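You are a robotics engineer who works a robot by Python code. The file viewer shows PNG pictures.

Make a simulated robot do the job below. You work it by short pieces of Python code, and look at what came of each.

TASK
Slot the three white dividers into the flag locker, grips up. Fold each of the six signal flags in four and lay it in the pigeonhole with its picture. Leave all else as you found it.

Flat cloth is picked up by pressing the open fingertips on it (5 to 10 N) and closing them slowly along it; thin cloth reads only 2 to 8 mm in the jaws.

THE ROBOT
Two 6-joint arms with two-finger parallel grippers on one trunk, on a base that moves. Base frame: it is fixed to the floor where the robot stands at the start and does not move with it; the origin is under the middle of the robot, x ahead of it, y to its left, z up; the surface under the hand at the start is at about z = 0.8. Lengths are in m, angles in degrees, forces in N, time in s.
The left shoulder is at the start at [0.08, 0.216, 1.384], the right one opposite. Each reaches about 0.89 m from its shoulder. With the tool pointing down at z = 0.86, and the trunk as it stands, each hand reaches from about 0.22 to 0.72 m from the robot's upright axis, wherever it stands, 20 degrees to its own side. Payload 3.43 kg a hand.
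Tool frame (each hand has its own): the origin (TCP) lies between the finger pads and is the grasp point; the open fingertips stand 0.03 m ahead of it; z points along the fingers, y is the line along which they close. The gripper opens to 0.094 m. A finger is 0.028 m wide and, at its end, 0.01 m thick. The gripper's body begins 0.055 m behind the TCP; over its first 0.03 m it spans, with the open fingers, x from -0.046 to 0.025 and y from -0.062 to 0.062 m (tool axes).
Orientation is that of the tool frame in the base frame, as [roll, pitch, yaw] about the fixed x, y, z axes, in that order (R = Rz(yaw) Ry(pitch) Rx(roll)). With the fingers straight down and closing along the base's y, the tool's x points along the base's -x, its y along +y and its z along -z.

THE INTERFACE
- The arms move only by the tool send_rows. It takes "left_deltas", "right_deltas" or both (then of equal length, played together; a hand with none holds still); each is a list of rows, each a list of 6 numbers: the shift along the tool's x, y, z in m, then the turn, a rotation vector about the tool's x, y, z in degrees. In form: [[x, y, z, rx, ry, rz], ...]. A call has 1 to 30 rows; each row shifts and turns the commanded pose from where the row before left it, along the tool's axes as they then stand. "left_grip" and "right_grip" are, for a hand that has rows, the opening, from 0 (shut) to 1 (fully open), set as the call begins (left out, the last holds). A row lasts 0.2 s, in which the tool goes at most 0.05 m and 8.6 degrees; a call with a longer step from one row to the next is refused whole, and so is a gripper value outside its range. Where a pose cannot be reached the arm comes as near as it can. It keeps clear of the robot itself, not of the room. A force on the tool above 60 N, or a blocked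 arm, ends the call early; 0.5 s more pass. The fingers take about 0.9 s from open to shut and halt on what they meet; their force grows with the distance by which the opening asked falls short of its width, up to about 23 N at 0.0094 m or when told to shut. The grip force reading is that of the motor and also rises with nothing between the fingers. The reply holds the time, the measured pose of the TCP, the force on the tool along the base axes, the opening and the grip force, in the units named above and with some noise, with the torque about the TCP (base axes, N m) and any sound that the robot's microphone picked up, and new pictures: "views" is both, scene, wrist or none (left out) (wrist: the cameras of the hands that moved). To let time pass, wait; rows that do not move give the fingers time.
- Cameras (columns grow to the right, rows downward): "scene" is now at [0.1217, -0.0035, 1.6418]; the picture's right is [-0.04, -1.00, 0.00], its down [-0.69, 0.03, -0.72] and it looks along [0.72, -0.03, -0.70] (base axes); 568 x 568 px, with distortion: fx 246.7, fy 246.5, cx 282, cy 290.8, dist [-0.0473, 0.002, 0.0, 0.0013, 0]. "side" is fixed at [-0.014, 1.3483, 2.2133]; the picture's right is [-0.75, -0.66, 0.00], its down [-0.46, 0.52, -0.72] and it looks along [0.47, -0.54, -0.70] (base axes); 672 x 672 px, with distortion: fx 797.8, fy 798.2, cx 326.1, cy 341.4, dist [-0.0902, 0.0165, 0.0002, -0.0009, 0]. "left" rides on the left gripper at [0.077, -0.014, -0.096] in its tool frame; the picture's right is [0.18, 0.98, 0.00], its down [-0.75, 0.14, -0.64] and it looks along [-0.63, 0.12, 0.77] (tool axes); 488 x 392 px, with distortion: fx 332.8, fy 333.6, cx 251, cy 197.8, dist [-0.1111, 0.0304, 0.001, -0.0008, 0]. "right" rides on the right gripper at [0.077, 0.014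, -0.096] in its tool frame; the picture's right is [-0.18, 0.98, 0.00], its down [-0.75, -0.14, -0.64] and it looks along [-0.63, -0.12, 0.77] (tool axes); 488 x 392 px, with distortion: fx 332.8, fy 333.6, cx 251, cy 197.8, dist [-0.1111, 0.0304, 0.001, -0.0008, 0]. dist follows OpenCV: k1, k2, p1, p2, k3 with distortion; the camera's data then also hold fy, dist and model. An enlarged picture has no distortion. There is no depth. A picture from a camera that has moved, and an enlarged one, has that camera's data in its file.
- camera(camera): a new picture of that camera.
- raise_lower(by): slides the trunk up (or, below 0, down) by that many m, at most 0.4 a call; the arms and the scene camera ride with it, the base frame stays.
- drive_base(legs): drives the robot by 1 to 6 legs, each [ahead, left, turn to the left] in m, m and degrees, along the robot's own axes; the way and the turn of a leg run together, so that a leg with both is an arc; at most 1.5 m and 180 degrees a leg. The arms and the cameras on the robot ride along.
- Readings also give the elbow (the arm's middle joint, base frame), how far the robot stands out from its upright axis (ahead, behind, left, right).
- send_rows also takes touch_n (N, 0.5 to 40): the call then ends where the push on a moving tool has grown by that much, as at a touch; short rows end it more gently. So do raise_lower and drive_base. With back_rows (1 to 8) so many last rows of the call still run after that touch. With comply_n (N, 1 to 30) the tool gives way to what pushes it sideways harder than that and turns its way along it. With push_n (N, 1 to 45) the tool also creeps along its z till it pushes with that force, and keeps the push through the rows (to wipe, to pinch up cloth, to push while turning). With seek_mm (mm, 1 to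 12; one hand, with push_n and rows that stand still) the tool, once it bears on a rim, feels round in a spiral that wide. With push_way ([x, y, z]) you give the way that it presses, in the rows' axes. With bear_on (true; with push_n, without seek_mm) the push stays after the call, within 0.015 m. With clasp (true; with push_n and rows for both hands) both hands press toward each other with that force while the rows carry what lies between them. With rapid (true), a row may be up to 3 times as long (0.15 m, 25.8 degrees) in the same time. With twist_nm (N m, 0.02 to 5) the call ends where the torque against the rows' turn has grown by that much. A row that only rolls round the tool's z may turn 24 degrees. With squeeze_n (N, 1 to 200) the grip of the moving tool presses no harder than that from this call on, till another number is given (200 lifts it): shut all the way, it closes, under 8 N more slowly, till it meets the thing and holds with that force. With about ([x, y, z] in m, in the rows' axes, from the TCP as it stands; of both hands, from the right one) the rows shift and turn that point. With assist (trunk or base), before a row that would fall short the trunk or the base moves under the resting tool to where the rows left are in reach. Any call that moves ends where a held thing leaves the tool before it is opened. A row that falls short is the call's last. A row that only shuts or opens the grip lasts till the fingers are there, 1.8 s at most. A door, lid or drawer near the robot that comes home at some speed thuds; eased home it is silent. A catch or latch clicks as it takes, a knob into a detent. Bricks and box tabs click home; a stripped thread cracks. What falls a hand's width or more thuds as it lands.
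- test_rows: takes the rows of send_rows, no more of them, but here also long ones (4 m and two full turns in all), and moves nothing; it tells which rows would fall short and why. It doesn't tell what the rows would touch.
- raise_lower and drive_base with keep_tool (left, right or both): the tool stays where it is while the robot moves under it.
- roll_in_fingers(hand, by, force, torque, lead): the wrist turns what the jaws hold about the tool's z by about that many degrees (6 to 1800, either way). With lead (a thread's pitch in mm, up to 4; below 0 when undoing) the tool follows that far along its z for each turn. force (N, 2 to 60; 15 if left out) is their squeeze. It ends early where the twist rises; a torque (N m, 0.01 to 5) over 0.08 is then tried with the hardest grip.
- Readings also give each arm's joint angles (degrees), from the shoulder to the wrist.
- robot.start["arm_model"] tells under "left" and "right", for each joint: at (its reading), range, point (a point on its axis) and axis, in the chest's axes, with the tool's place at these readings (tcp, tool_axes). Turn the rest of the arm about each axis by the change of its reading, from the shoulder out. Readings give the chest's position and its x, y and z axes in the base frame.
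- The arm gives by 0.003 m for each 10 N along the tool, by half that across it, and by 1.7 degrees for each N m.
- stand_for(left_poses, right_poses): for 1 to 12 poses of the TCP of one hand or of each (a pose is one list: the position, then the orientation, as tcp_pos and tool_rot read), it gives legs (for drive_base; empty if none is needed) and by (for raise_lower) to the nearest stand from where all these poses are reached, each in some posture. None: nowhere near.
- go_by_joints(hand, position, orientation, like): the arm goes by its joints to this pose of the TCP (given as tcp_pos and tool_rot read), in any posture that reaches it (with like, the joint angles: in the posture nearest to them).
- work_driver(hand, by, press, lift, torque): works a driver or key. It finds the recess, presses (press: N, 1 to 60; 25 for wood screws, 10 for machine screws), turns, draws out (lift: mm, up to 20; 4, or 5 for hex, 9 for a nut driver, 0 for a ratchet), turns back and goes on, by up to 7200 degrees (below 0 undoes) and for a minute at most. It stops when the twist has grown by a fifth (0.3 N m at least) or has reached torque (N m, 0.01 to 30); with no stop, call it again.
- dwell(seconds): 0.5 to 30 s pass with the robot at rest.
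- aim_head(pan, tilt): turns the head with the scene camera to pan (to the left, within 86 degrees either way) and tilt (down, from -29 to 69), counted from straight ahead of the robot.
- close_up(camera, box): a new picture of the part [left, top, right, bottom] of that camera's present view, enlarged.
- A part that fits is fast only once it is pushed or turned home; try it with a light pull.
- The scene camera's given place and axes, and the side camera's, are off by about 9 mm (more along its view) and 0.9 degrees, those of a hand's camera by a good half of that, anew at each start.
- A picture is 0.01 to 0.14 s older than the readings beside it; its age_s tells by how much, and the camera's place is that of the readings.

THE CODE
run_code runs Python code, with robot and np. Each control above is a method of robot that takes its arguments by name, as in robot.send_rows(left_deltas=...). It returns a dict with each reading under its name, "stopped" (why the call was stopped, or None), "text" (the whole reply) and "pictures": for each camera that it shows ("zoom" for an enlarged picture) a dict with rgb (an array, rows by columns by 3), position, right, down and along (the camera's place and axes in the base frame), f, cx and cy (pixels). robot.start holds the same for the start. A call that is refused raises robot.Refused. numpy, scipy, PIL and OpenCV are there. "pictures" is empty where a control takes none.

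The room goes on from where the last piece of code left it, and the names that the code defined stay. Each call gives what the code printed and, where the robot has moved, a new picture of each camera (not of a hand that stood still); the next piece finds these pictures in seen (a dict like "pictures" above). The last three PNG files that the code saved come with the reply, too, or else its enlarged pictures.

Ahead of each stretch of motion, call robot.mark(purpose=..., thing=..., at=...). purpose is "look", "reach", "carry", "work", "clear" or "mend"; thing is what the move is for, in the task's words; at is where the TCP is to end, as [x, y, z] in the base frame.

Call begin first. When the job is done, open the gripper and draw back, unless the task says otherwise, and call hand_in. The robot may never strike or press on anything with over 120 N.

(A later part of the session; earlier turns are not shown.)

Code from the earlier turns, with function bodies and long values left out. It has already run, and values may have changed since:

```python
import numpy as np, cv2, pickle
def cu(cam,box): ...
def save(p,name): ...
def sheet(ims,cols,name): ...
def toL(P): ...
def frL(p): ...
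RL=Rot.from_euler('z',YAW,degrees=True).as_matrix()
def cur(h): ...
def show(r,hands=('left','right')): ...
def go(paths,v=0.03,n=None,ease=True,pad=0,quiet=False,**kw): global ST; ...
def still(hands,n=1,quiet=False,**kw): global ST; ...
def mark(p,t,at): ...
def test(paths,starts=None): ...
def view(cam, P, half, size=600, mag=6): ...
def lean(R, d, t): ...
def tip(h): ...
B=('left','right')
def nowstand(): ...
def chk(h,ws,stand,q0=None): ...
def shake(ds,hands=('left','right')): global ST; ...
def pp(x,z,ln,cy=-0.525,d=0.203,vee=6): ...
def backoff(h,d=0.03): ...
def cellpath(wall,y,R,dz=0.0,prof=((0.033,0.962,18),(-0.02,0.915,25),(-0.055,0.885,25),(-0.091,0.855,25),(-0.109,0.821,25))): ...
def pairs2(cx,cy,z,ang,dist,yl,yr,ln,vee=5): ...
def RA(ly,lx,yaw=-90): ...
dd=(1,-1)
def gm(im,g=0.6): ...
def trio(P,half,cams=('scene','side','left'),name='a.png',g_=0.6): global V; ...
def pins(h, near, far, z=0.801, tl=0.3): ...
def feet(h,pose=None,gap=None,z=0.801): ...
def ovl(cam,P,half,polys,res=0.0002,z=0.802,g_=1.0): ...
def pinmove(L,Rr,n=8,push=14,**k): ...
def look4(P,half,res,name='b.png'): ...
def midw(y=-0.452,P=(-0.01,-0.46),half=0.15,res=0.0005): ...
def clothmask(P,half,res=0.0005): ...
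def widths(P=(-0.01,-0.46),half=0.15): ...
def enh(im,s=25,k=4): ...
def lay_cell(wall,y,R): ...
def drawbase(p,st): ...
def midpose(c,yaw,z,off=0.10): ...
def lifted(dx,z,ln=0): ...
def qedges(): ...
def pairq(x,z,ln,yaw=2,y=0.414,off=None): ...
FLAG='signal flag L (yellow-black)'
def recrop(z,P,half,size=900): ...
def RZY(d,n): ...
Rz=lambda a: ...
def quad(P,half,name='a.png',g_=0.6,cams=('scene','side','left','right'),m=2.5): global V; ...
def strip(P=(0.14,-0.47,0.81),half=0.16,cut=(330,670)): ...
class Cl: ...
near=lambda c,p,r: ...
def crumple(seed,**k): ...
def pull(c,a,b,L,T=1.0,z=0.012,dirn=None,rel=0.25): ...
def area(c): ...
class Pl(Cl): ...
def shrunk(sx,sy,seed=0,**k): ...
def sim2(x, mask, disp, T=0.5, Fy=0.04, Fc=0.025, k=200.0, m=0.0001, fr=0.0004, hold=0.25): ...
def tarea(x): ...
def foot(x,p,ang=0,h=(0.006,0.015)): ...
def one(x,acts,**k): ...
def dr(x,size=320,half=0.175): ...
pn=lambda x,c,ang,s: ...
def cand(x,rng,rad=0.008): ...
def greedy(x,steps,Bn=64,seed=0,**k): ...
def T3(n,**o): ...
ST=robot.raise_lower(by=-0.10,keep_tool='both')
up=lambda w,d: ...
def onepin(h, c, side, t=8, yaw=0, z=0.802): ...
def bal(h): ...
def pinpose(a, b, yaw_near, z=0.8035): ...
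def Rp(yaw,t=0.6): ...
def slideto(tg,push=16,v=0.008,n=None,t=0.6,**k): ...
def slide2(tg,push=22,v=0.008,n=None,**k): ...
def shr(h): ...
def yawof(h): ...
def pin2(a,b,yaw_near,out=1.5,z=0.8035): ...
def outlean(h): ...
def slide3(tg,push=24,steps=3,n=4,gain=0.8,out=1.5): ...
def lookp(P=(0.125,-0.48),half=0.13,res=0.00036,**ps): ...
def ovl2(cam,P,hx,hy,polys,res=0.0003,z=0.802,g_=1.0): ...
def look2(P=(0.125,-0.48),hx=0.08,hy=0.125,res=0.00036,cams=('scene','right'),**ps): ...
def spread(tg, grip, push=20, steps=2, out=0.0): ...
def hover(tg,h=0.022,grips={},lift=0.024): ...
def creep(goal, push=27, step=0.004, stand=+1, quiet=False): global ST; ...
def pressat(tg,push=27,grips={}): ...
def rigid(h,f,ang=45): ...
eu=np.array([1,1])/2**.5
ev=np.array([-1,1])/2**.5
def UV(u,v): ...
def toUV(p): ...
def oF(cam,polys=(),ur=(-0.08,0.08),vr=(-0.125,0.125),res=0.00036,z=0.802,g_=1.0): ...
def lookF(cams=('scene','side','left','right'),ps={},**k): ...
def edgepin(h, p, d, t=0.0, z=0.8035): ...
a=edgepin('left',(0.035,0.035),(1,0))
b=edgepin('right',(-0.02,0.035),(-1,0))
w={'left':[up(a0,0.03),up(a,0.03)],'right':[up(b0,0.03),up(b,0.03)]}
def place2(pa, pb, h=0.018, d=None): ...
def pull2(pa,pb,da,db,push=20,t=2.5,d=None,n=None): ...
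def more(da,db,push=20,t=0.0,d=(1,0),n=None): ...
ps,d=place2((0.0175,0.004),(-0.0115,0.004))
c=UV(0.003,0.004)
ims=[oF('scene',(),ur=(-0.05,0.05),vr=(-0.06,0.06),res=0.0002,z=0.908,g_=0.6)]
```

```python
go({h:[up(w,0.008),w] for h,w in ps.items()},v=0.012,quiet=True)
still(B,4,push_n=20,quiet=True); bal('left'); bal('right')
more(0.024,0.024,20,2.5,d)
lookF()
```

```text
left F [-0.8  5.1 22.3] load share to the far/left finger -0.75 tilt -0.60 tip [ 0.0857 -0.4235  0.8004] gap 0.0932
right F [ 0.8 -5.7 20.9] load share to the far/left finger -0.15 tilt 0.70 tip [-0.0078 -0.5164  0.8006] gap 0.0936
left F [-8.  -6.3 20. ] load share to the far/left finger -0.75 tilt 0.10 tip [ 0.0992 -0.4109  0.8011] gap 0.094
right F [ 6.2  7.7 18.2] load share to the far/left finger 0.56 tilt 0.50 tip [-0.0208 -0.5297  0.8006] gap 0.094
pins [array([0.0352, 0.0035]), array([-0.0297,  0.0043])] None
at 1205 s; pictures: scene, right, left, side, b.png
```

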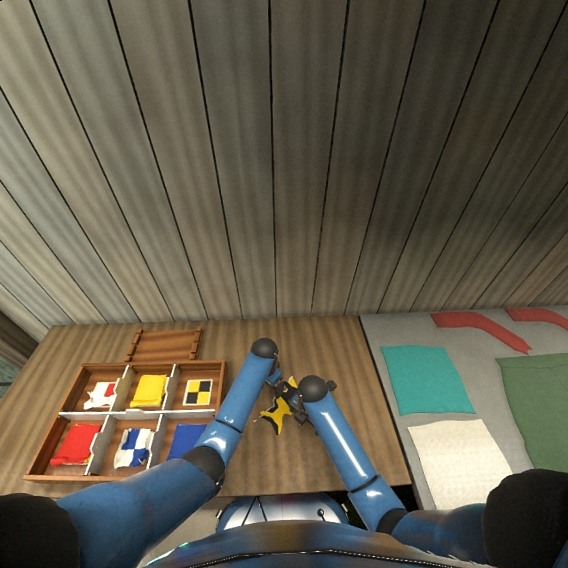

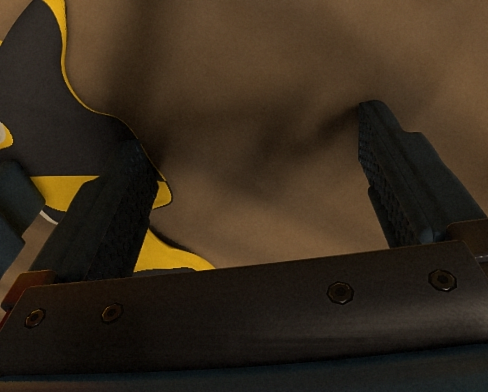

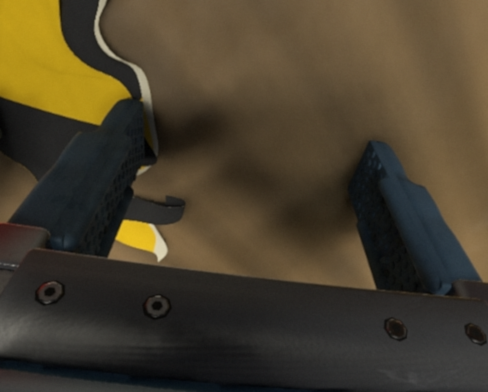

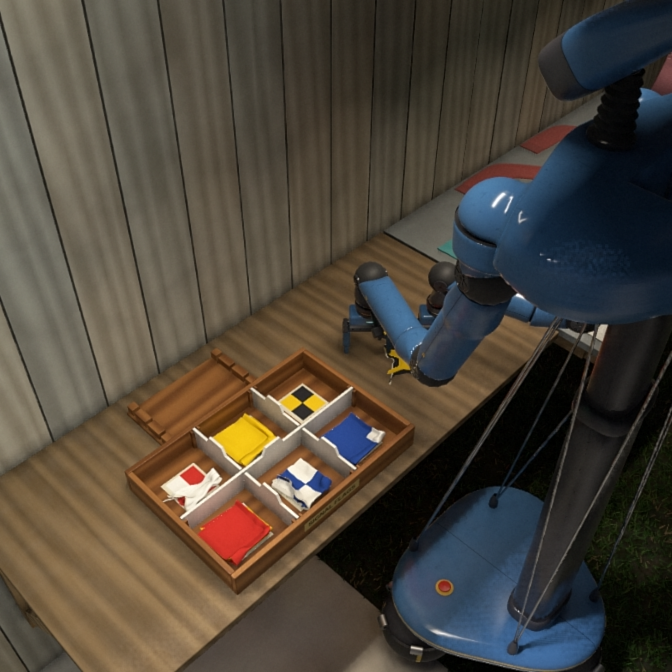

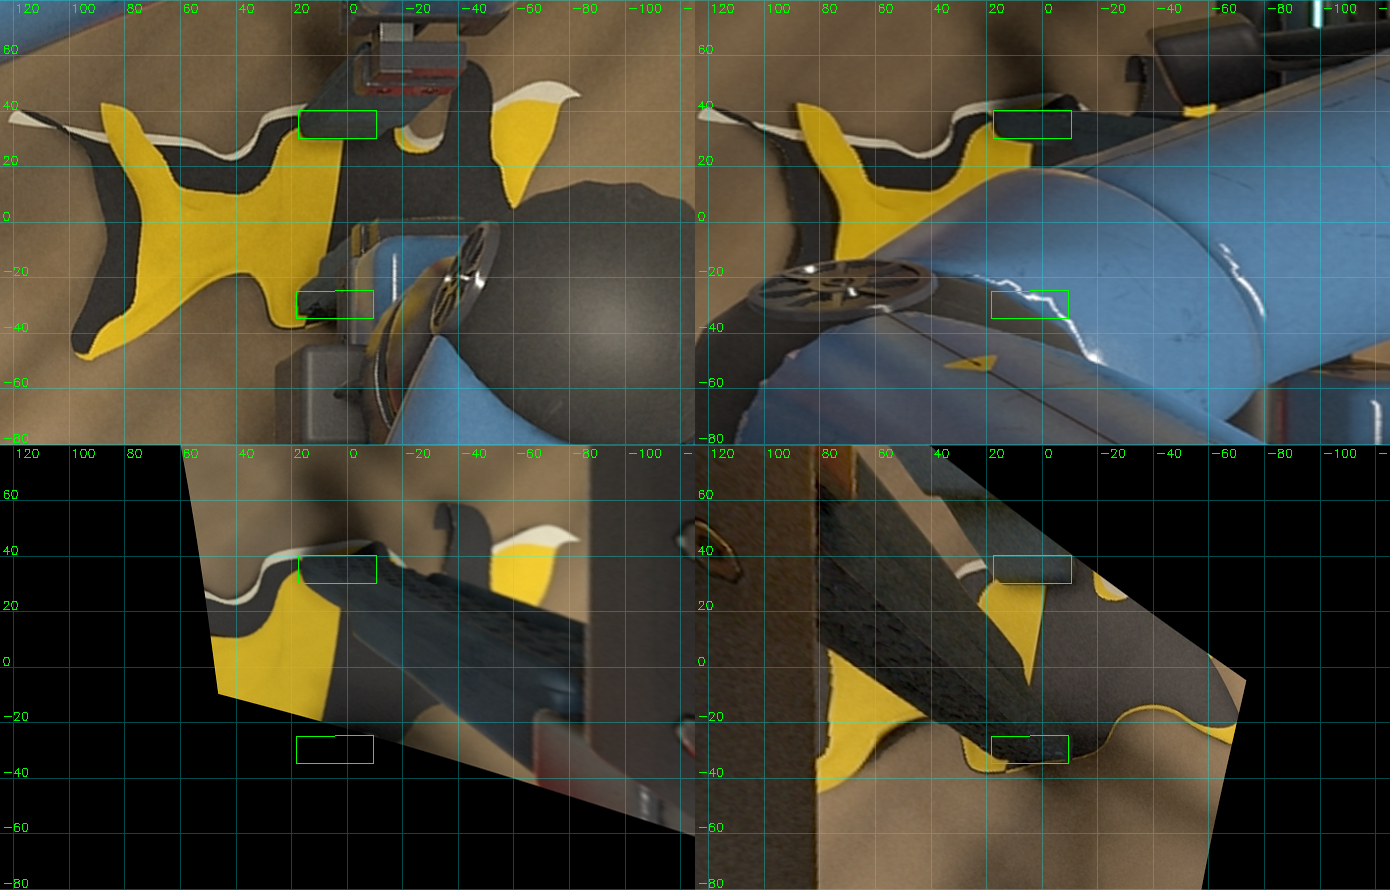

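```python
def hov2(pa,pb,h=0.02,d=None,via=None):
    global ps,dd
    ps,dd=place2(pa,pb,d=d); mark('mend',FLAG,toL(up(ps['left'],h)[0]))
    if tip('left')[2]<0.81: go({k:[(cur(k)[0]+np.array([0,0,0.026]),cur(k)[1])] for k in B},v=0.018,quiet=True)
    go({k:[up(w,h)] for k,w in ps.items()},v=0.02,quiet=True)
    if ST['stopped']: print('STOP',ST['stopped'])
hov2((0.022,0.05),(-0.022,0.05))
lookF(ps=ps)
```

```text
at 1207 s; pictures: scene, right, left, side, b.png
```

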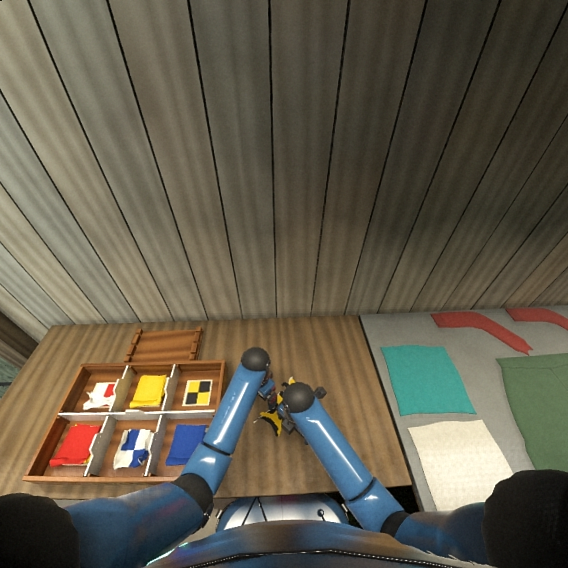

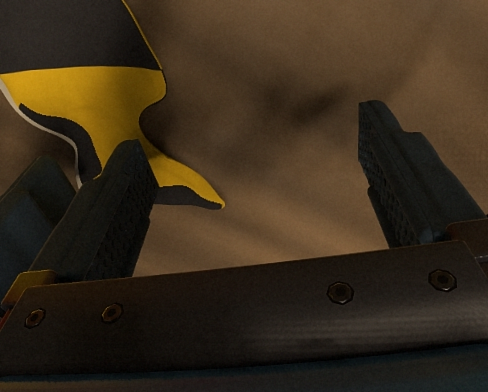

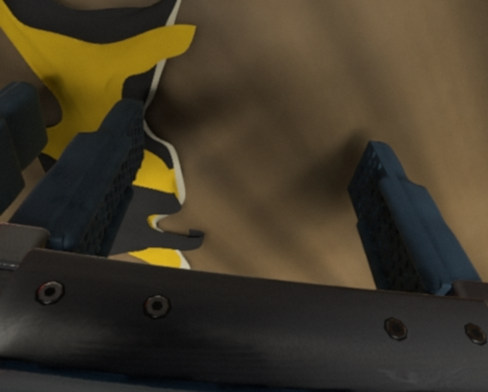

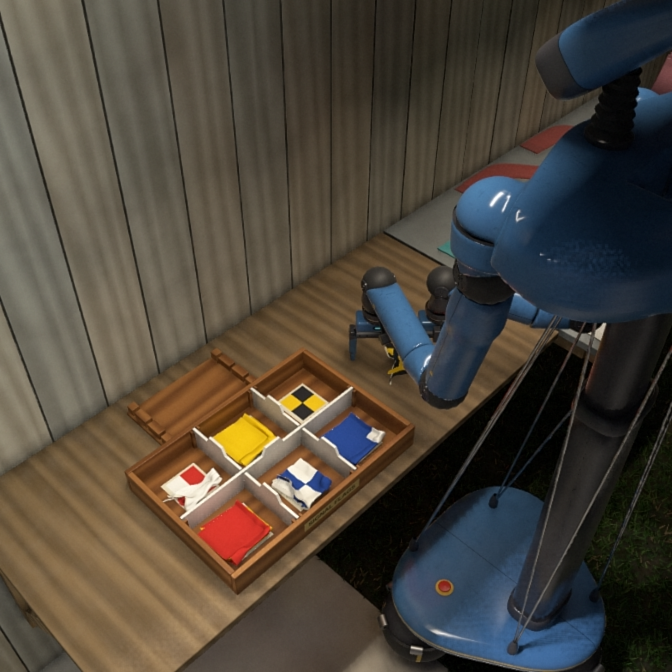

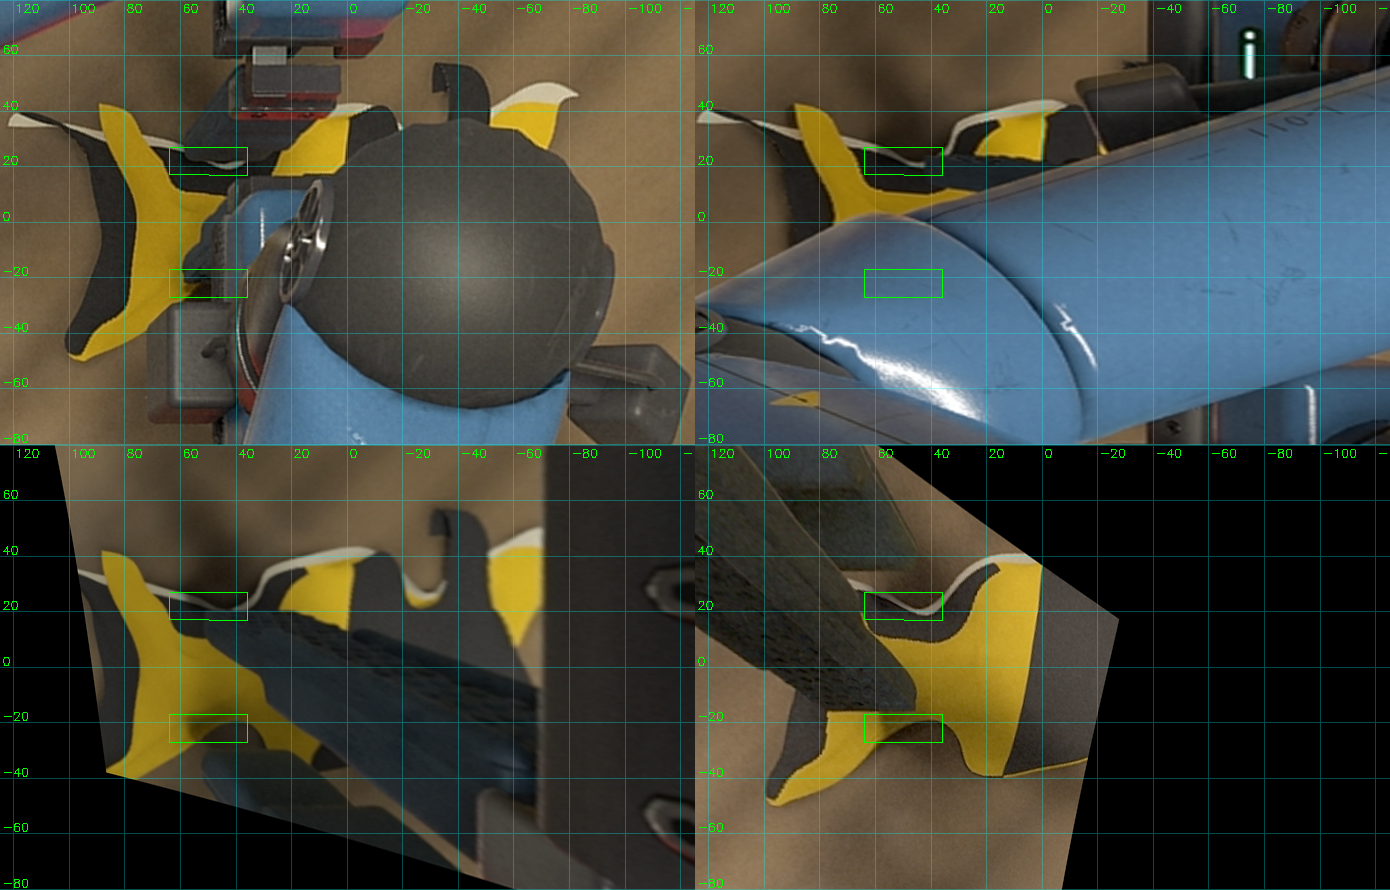

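```python
def op(pa,pb,da,db,push=20,t=2.5,d=None):
    global ps,dd
    ps,dd=place2(pa,pb,d=d); mark('mend',FLAG,toL(ps['left'][0]))
    go({h:[up(w,0.012),w] for h,w in ps.items()},v=0.012,quiet=True)
    if ST['stopped']: print('STOP',ST['stopped']); return
    still(B,4,push_n=push,quiet=True)
    more(da,db,push,t,dd)
op((0.009,0.052),(-0.019,0.052),0.024,0.022)
lookF()
```

```text
left F [-8.7 -7.5 19.7] load share to the far/left finger -0.94 tilt -0.10 tip [ 0.0596 -0.3825  0.8008] gap 0.094
right F [10.3  8.7 18.6] load share to the far/left finger 0.19 tilt 0.50 tip [-0.0571 -0.4985  0.8006] gap 0.094
pins [array([0.0272, 0.0515]), array([-0.0333,  0.0521])] None
at 1211 s; pictures: scene, right, left, side, b.png
```

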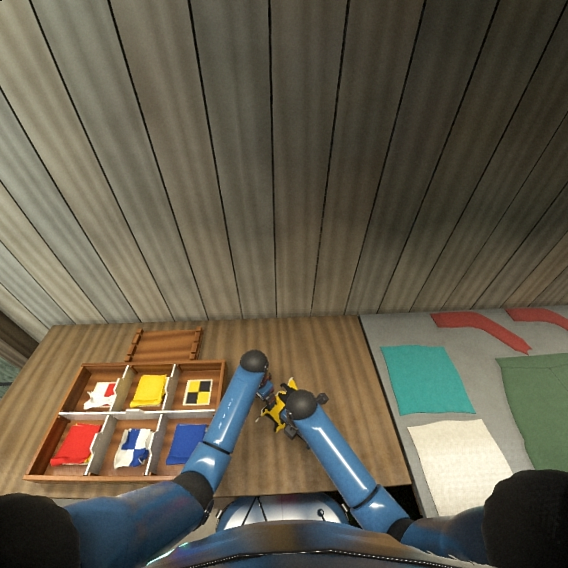

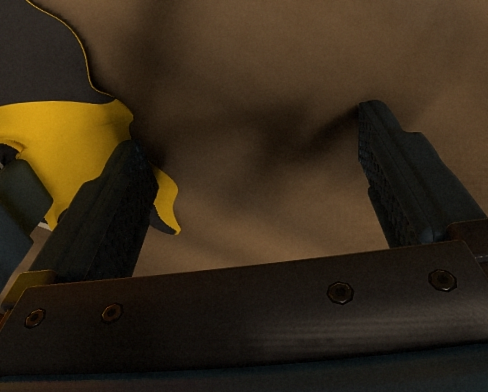

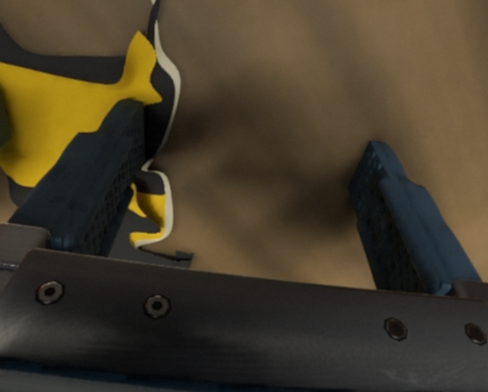

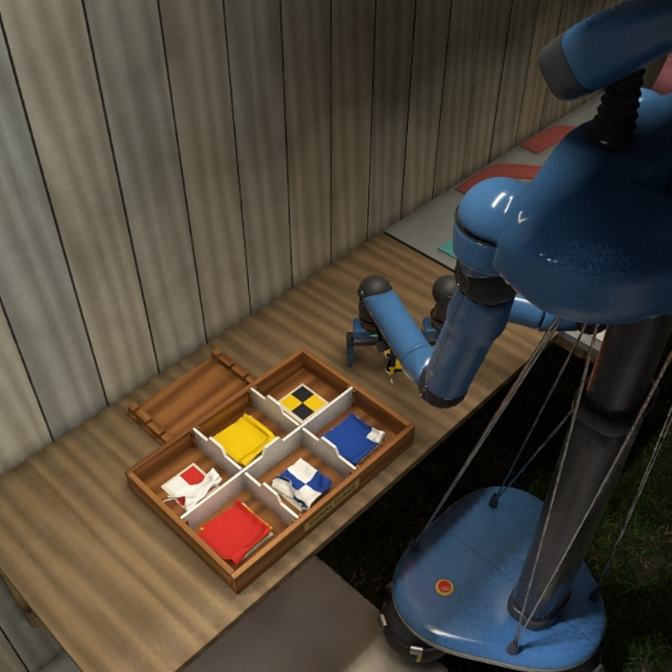

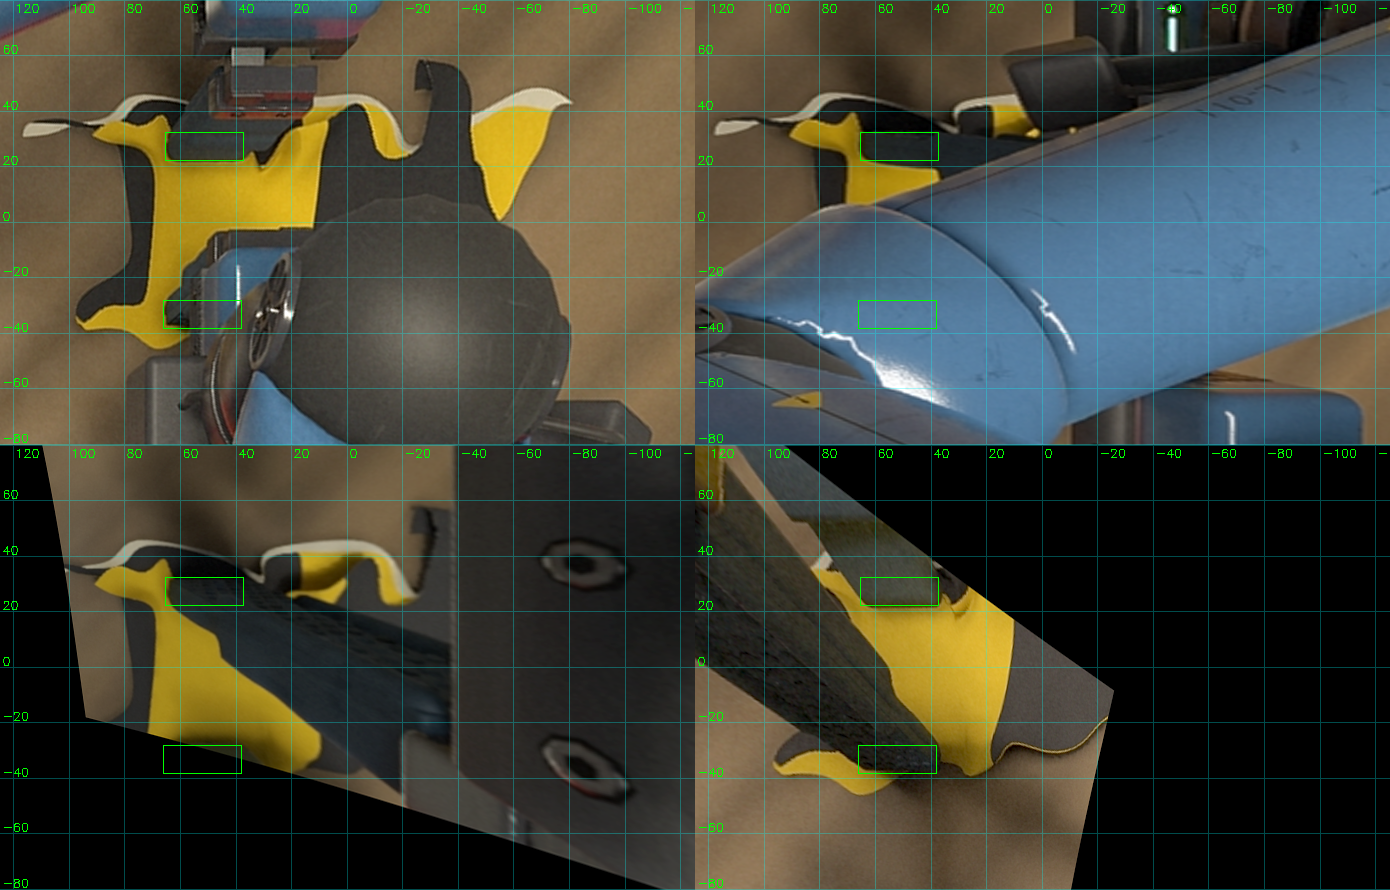

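```python
hov2((0.022,-0.03),(-0.014,-0.03))
lookF(ps=ps)
```

```text
at 1214 s; pictures: scene, right, left, side, b.png
```

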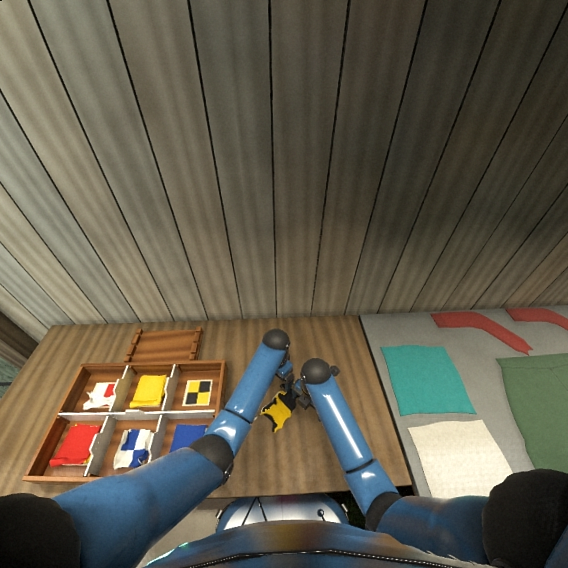

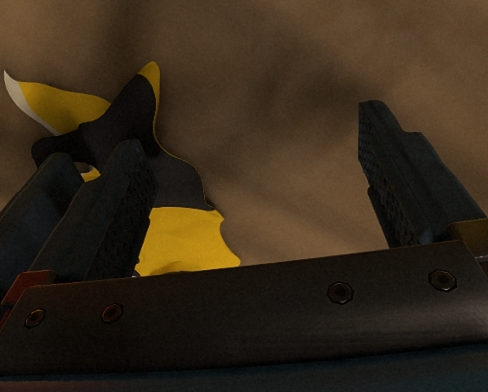

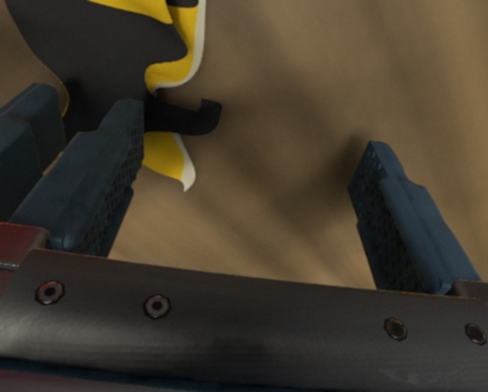

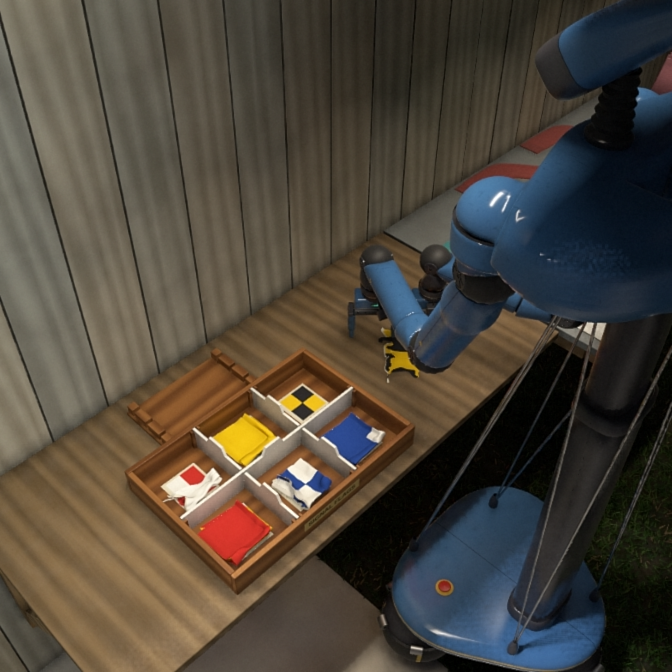

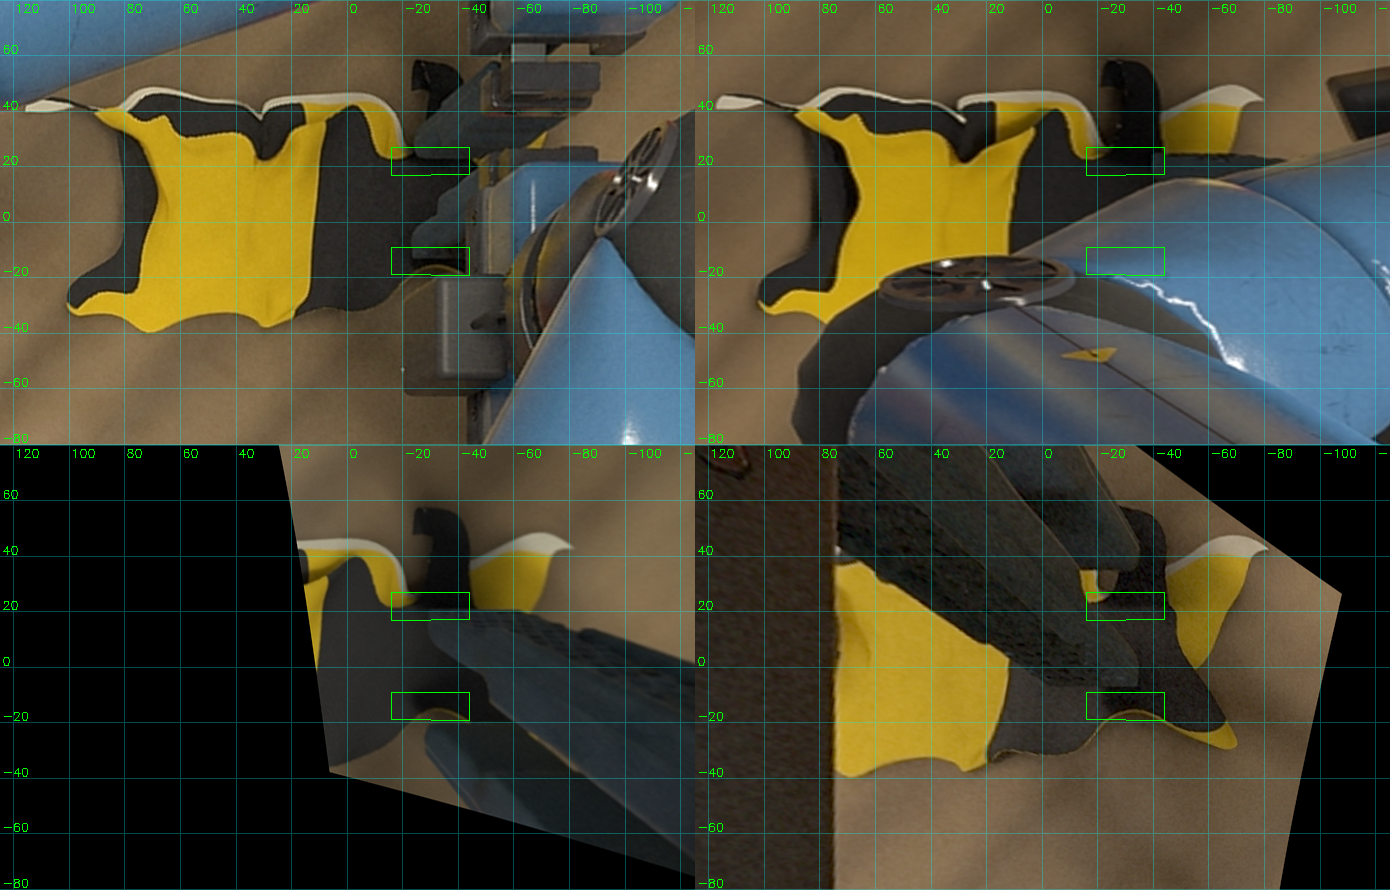

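```python
op((0.02,-0.031),(-0.0115,-0.031),0.019,0.028)
hov2((0.038,-0.031),(-0.034,-0.031),h=0.03)
lookF()
```

```text
left F [-9.3 -8.6 18.4] load share to the far/left finger -0.91 tilt -0.10 tip [ 0.1215 -0.4375  0.801 ] gap 0.094
right F [11.7  8.7 18.7] load share to the far/left finger 0.27 tilt 0.60 tip [ 0.0029 -0.5565  0.8006] gap 0.094
pins [array([ 0.0322, -0.0311]), array([-0.0319, -0.0314])] None
at 1220 s; pictures: scene, right, left, side, b.png
```

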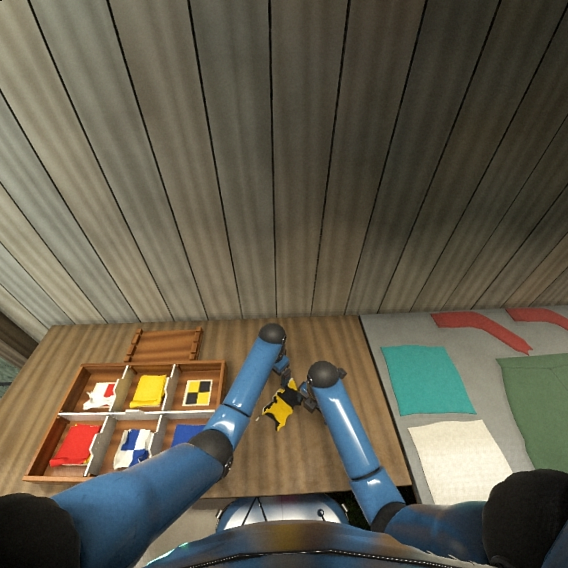

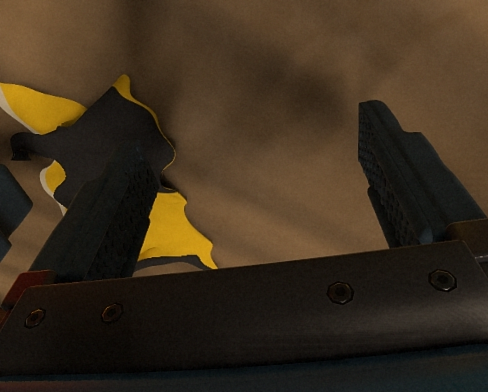

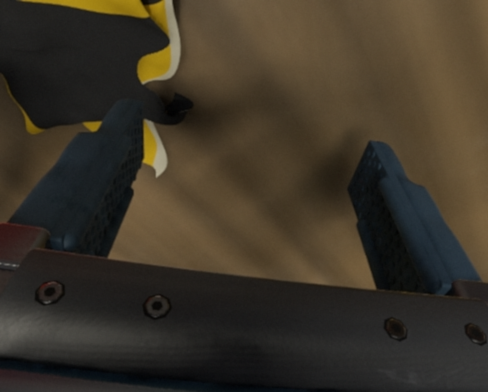

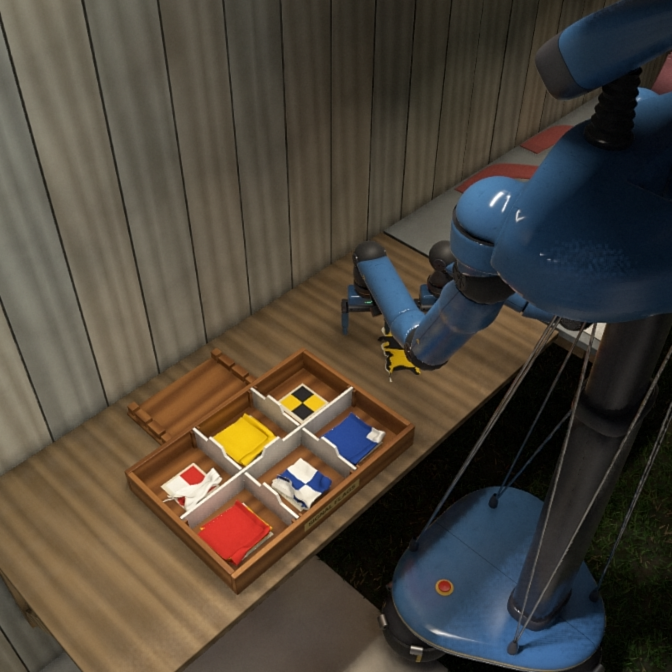

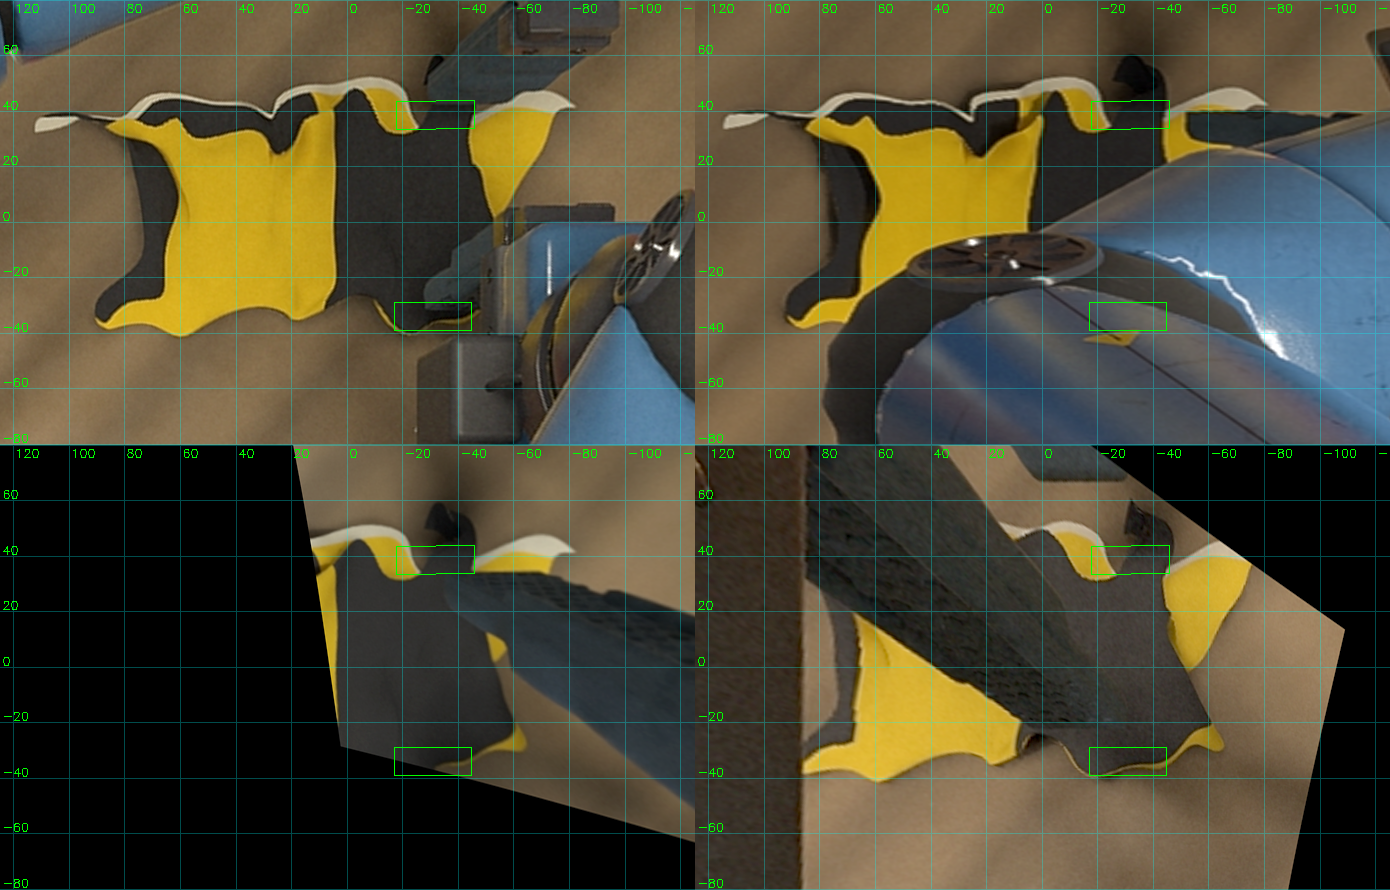

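```python
c=UV(0.0,0.01)
V={}
V['scene']=view('scene',frL([*c,0.802]),0.1,900,mag=5.5)
V['side']=view('side',frL([*c,0.802]),0.1,900,mag=6)
z1=cu('right',(0,40,244,280)); z2=cu('left',(0,0,230,200))
rs=lambda a:cv2.resize(a,(900,900),interpolation=cv2.INTER_CUBIC)
sheet([gm(V['scene']['rgb'],0.7),gm(V['side']['rgb'],0.7),gm(rs(z1['rgb']),0.5),gm(rs(z2['rgb']),0.6)],2,'a.png')
```

```text
at 1220 s; pictures: a.png
```

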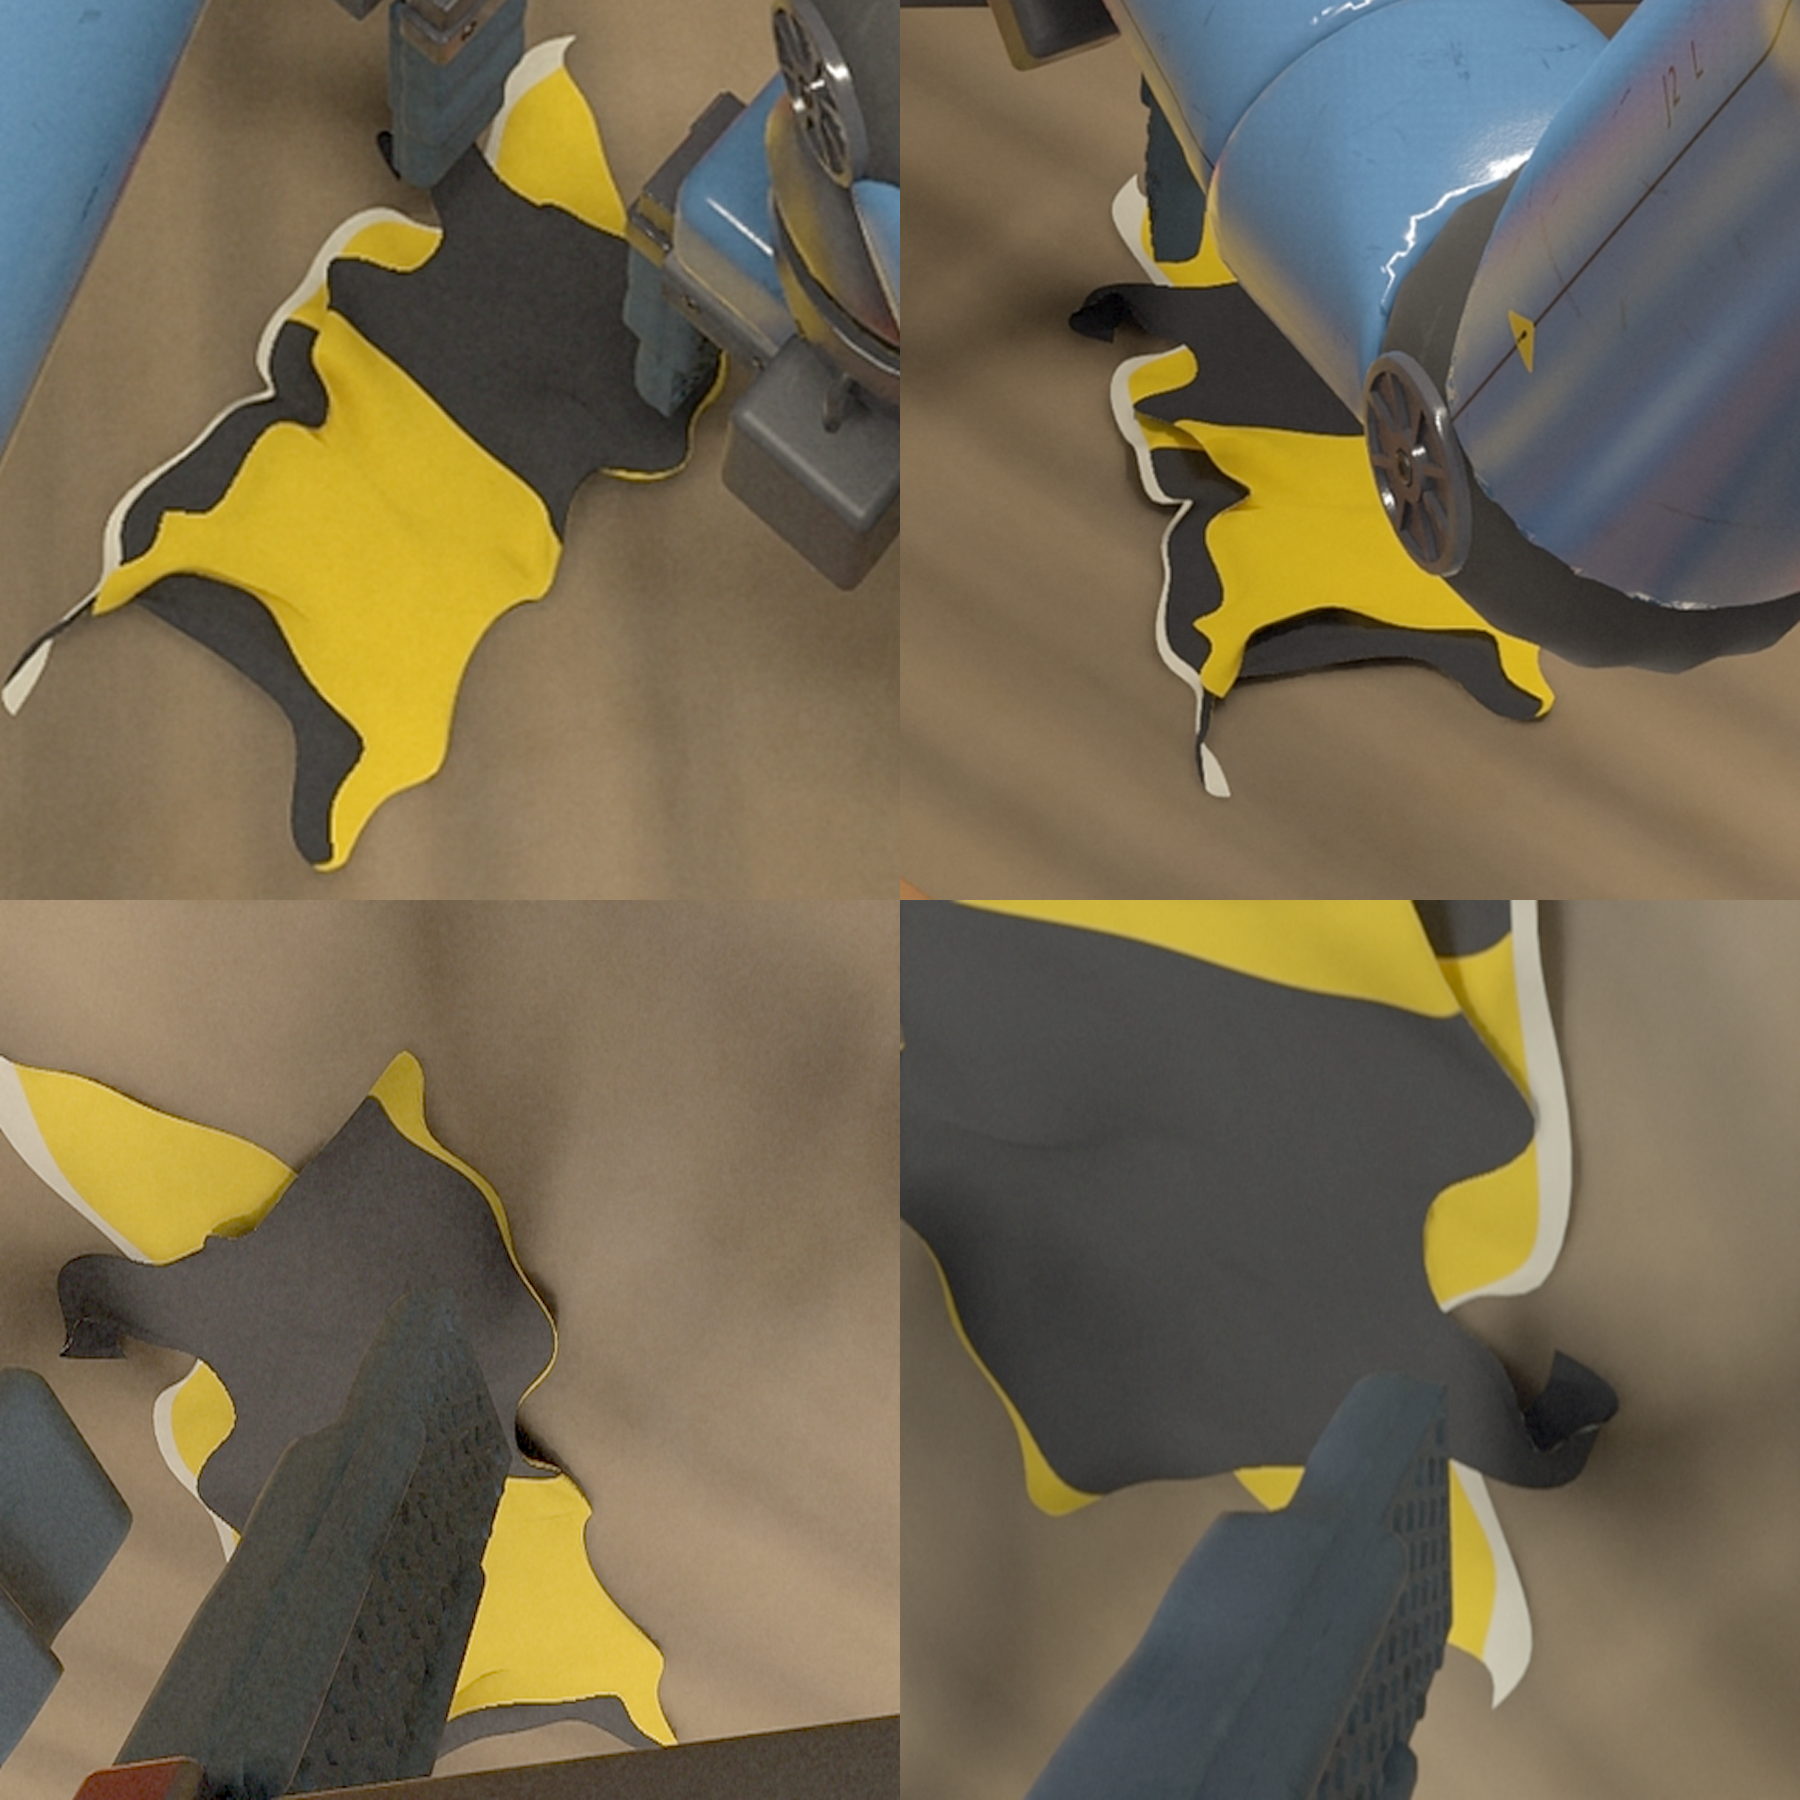

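```python
pa,pb=(0.02,0.05),(-0.022,0.017)
ps,dd=place2(pa,pb)
mid={h:up(edgepin(h,p,s*np.array([0.95,0.31])),0.03) for h,p,s in(('left',(0.035,0.015),1),('right',(-0.033,-0.008),-1))}
w={h:[mid[h],up(ps[h],0.02)] for h in B}
r=test(w)
for h in B: chk(h,w[h],nowstand(),np.array(ST[h+'_joint angles']))
if r['text'].startswith('every'):
    mark('mend',FLAG,toL(ps['left'][0]))
    go(w,v=0.022,quiet=True); print(ST['stopped'])
    lookF(ps=ps)
```

```text
every row is in reach
left [ 0.078 -0.393  0.863] J [ -23.   11.   90.   -0. -101.   -4.] err 0.000 0.0 elbow [-0.22 -0.27  1.05]
left [ 0.025 -0.374  0.853] J [ -23.    2.   99.   -0. -101.   17.] err 0.000 0.0 elbow [-0.27 -0.25  1.03]
right [-0.001 -0.55   0.863] J [ -20.   -4.  107.    0. -103. -134.] err 0.000 0.0 elbow [-0.3  -0.65  1.03]
right [ 0.006 -0.53   0.853] J [ -22.   -2.  103.    0. -101. -151.] err 0.000 0.0 elbow [-0.29 -0.65  1.03]
None
at 1223 s; pictures: scene, right, left, side, b.png
```

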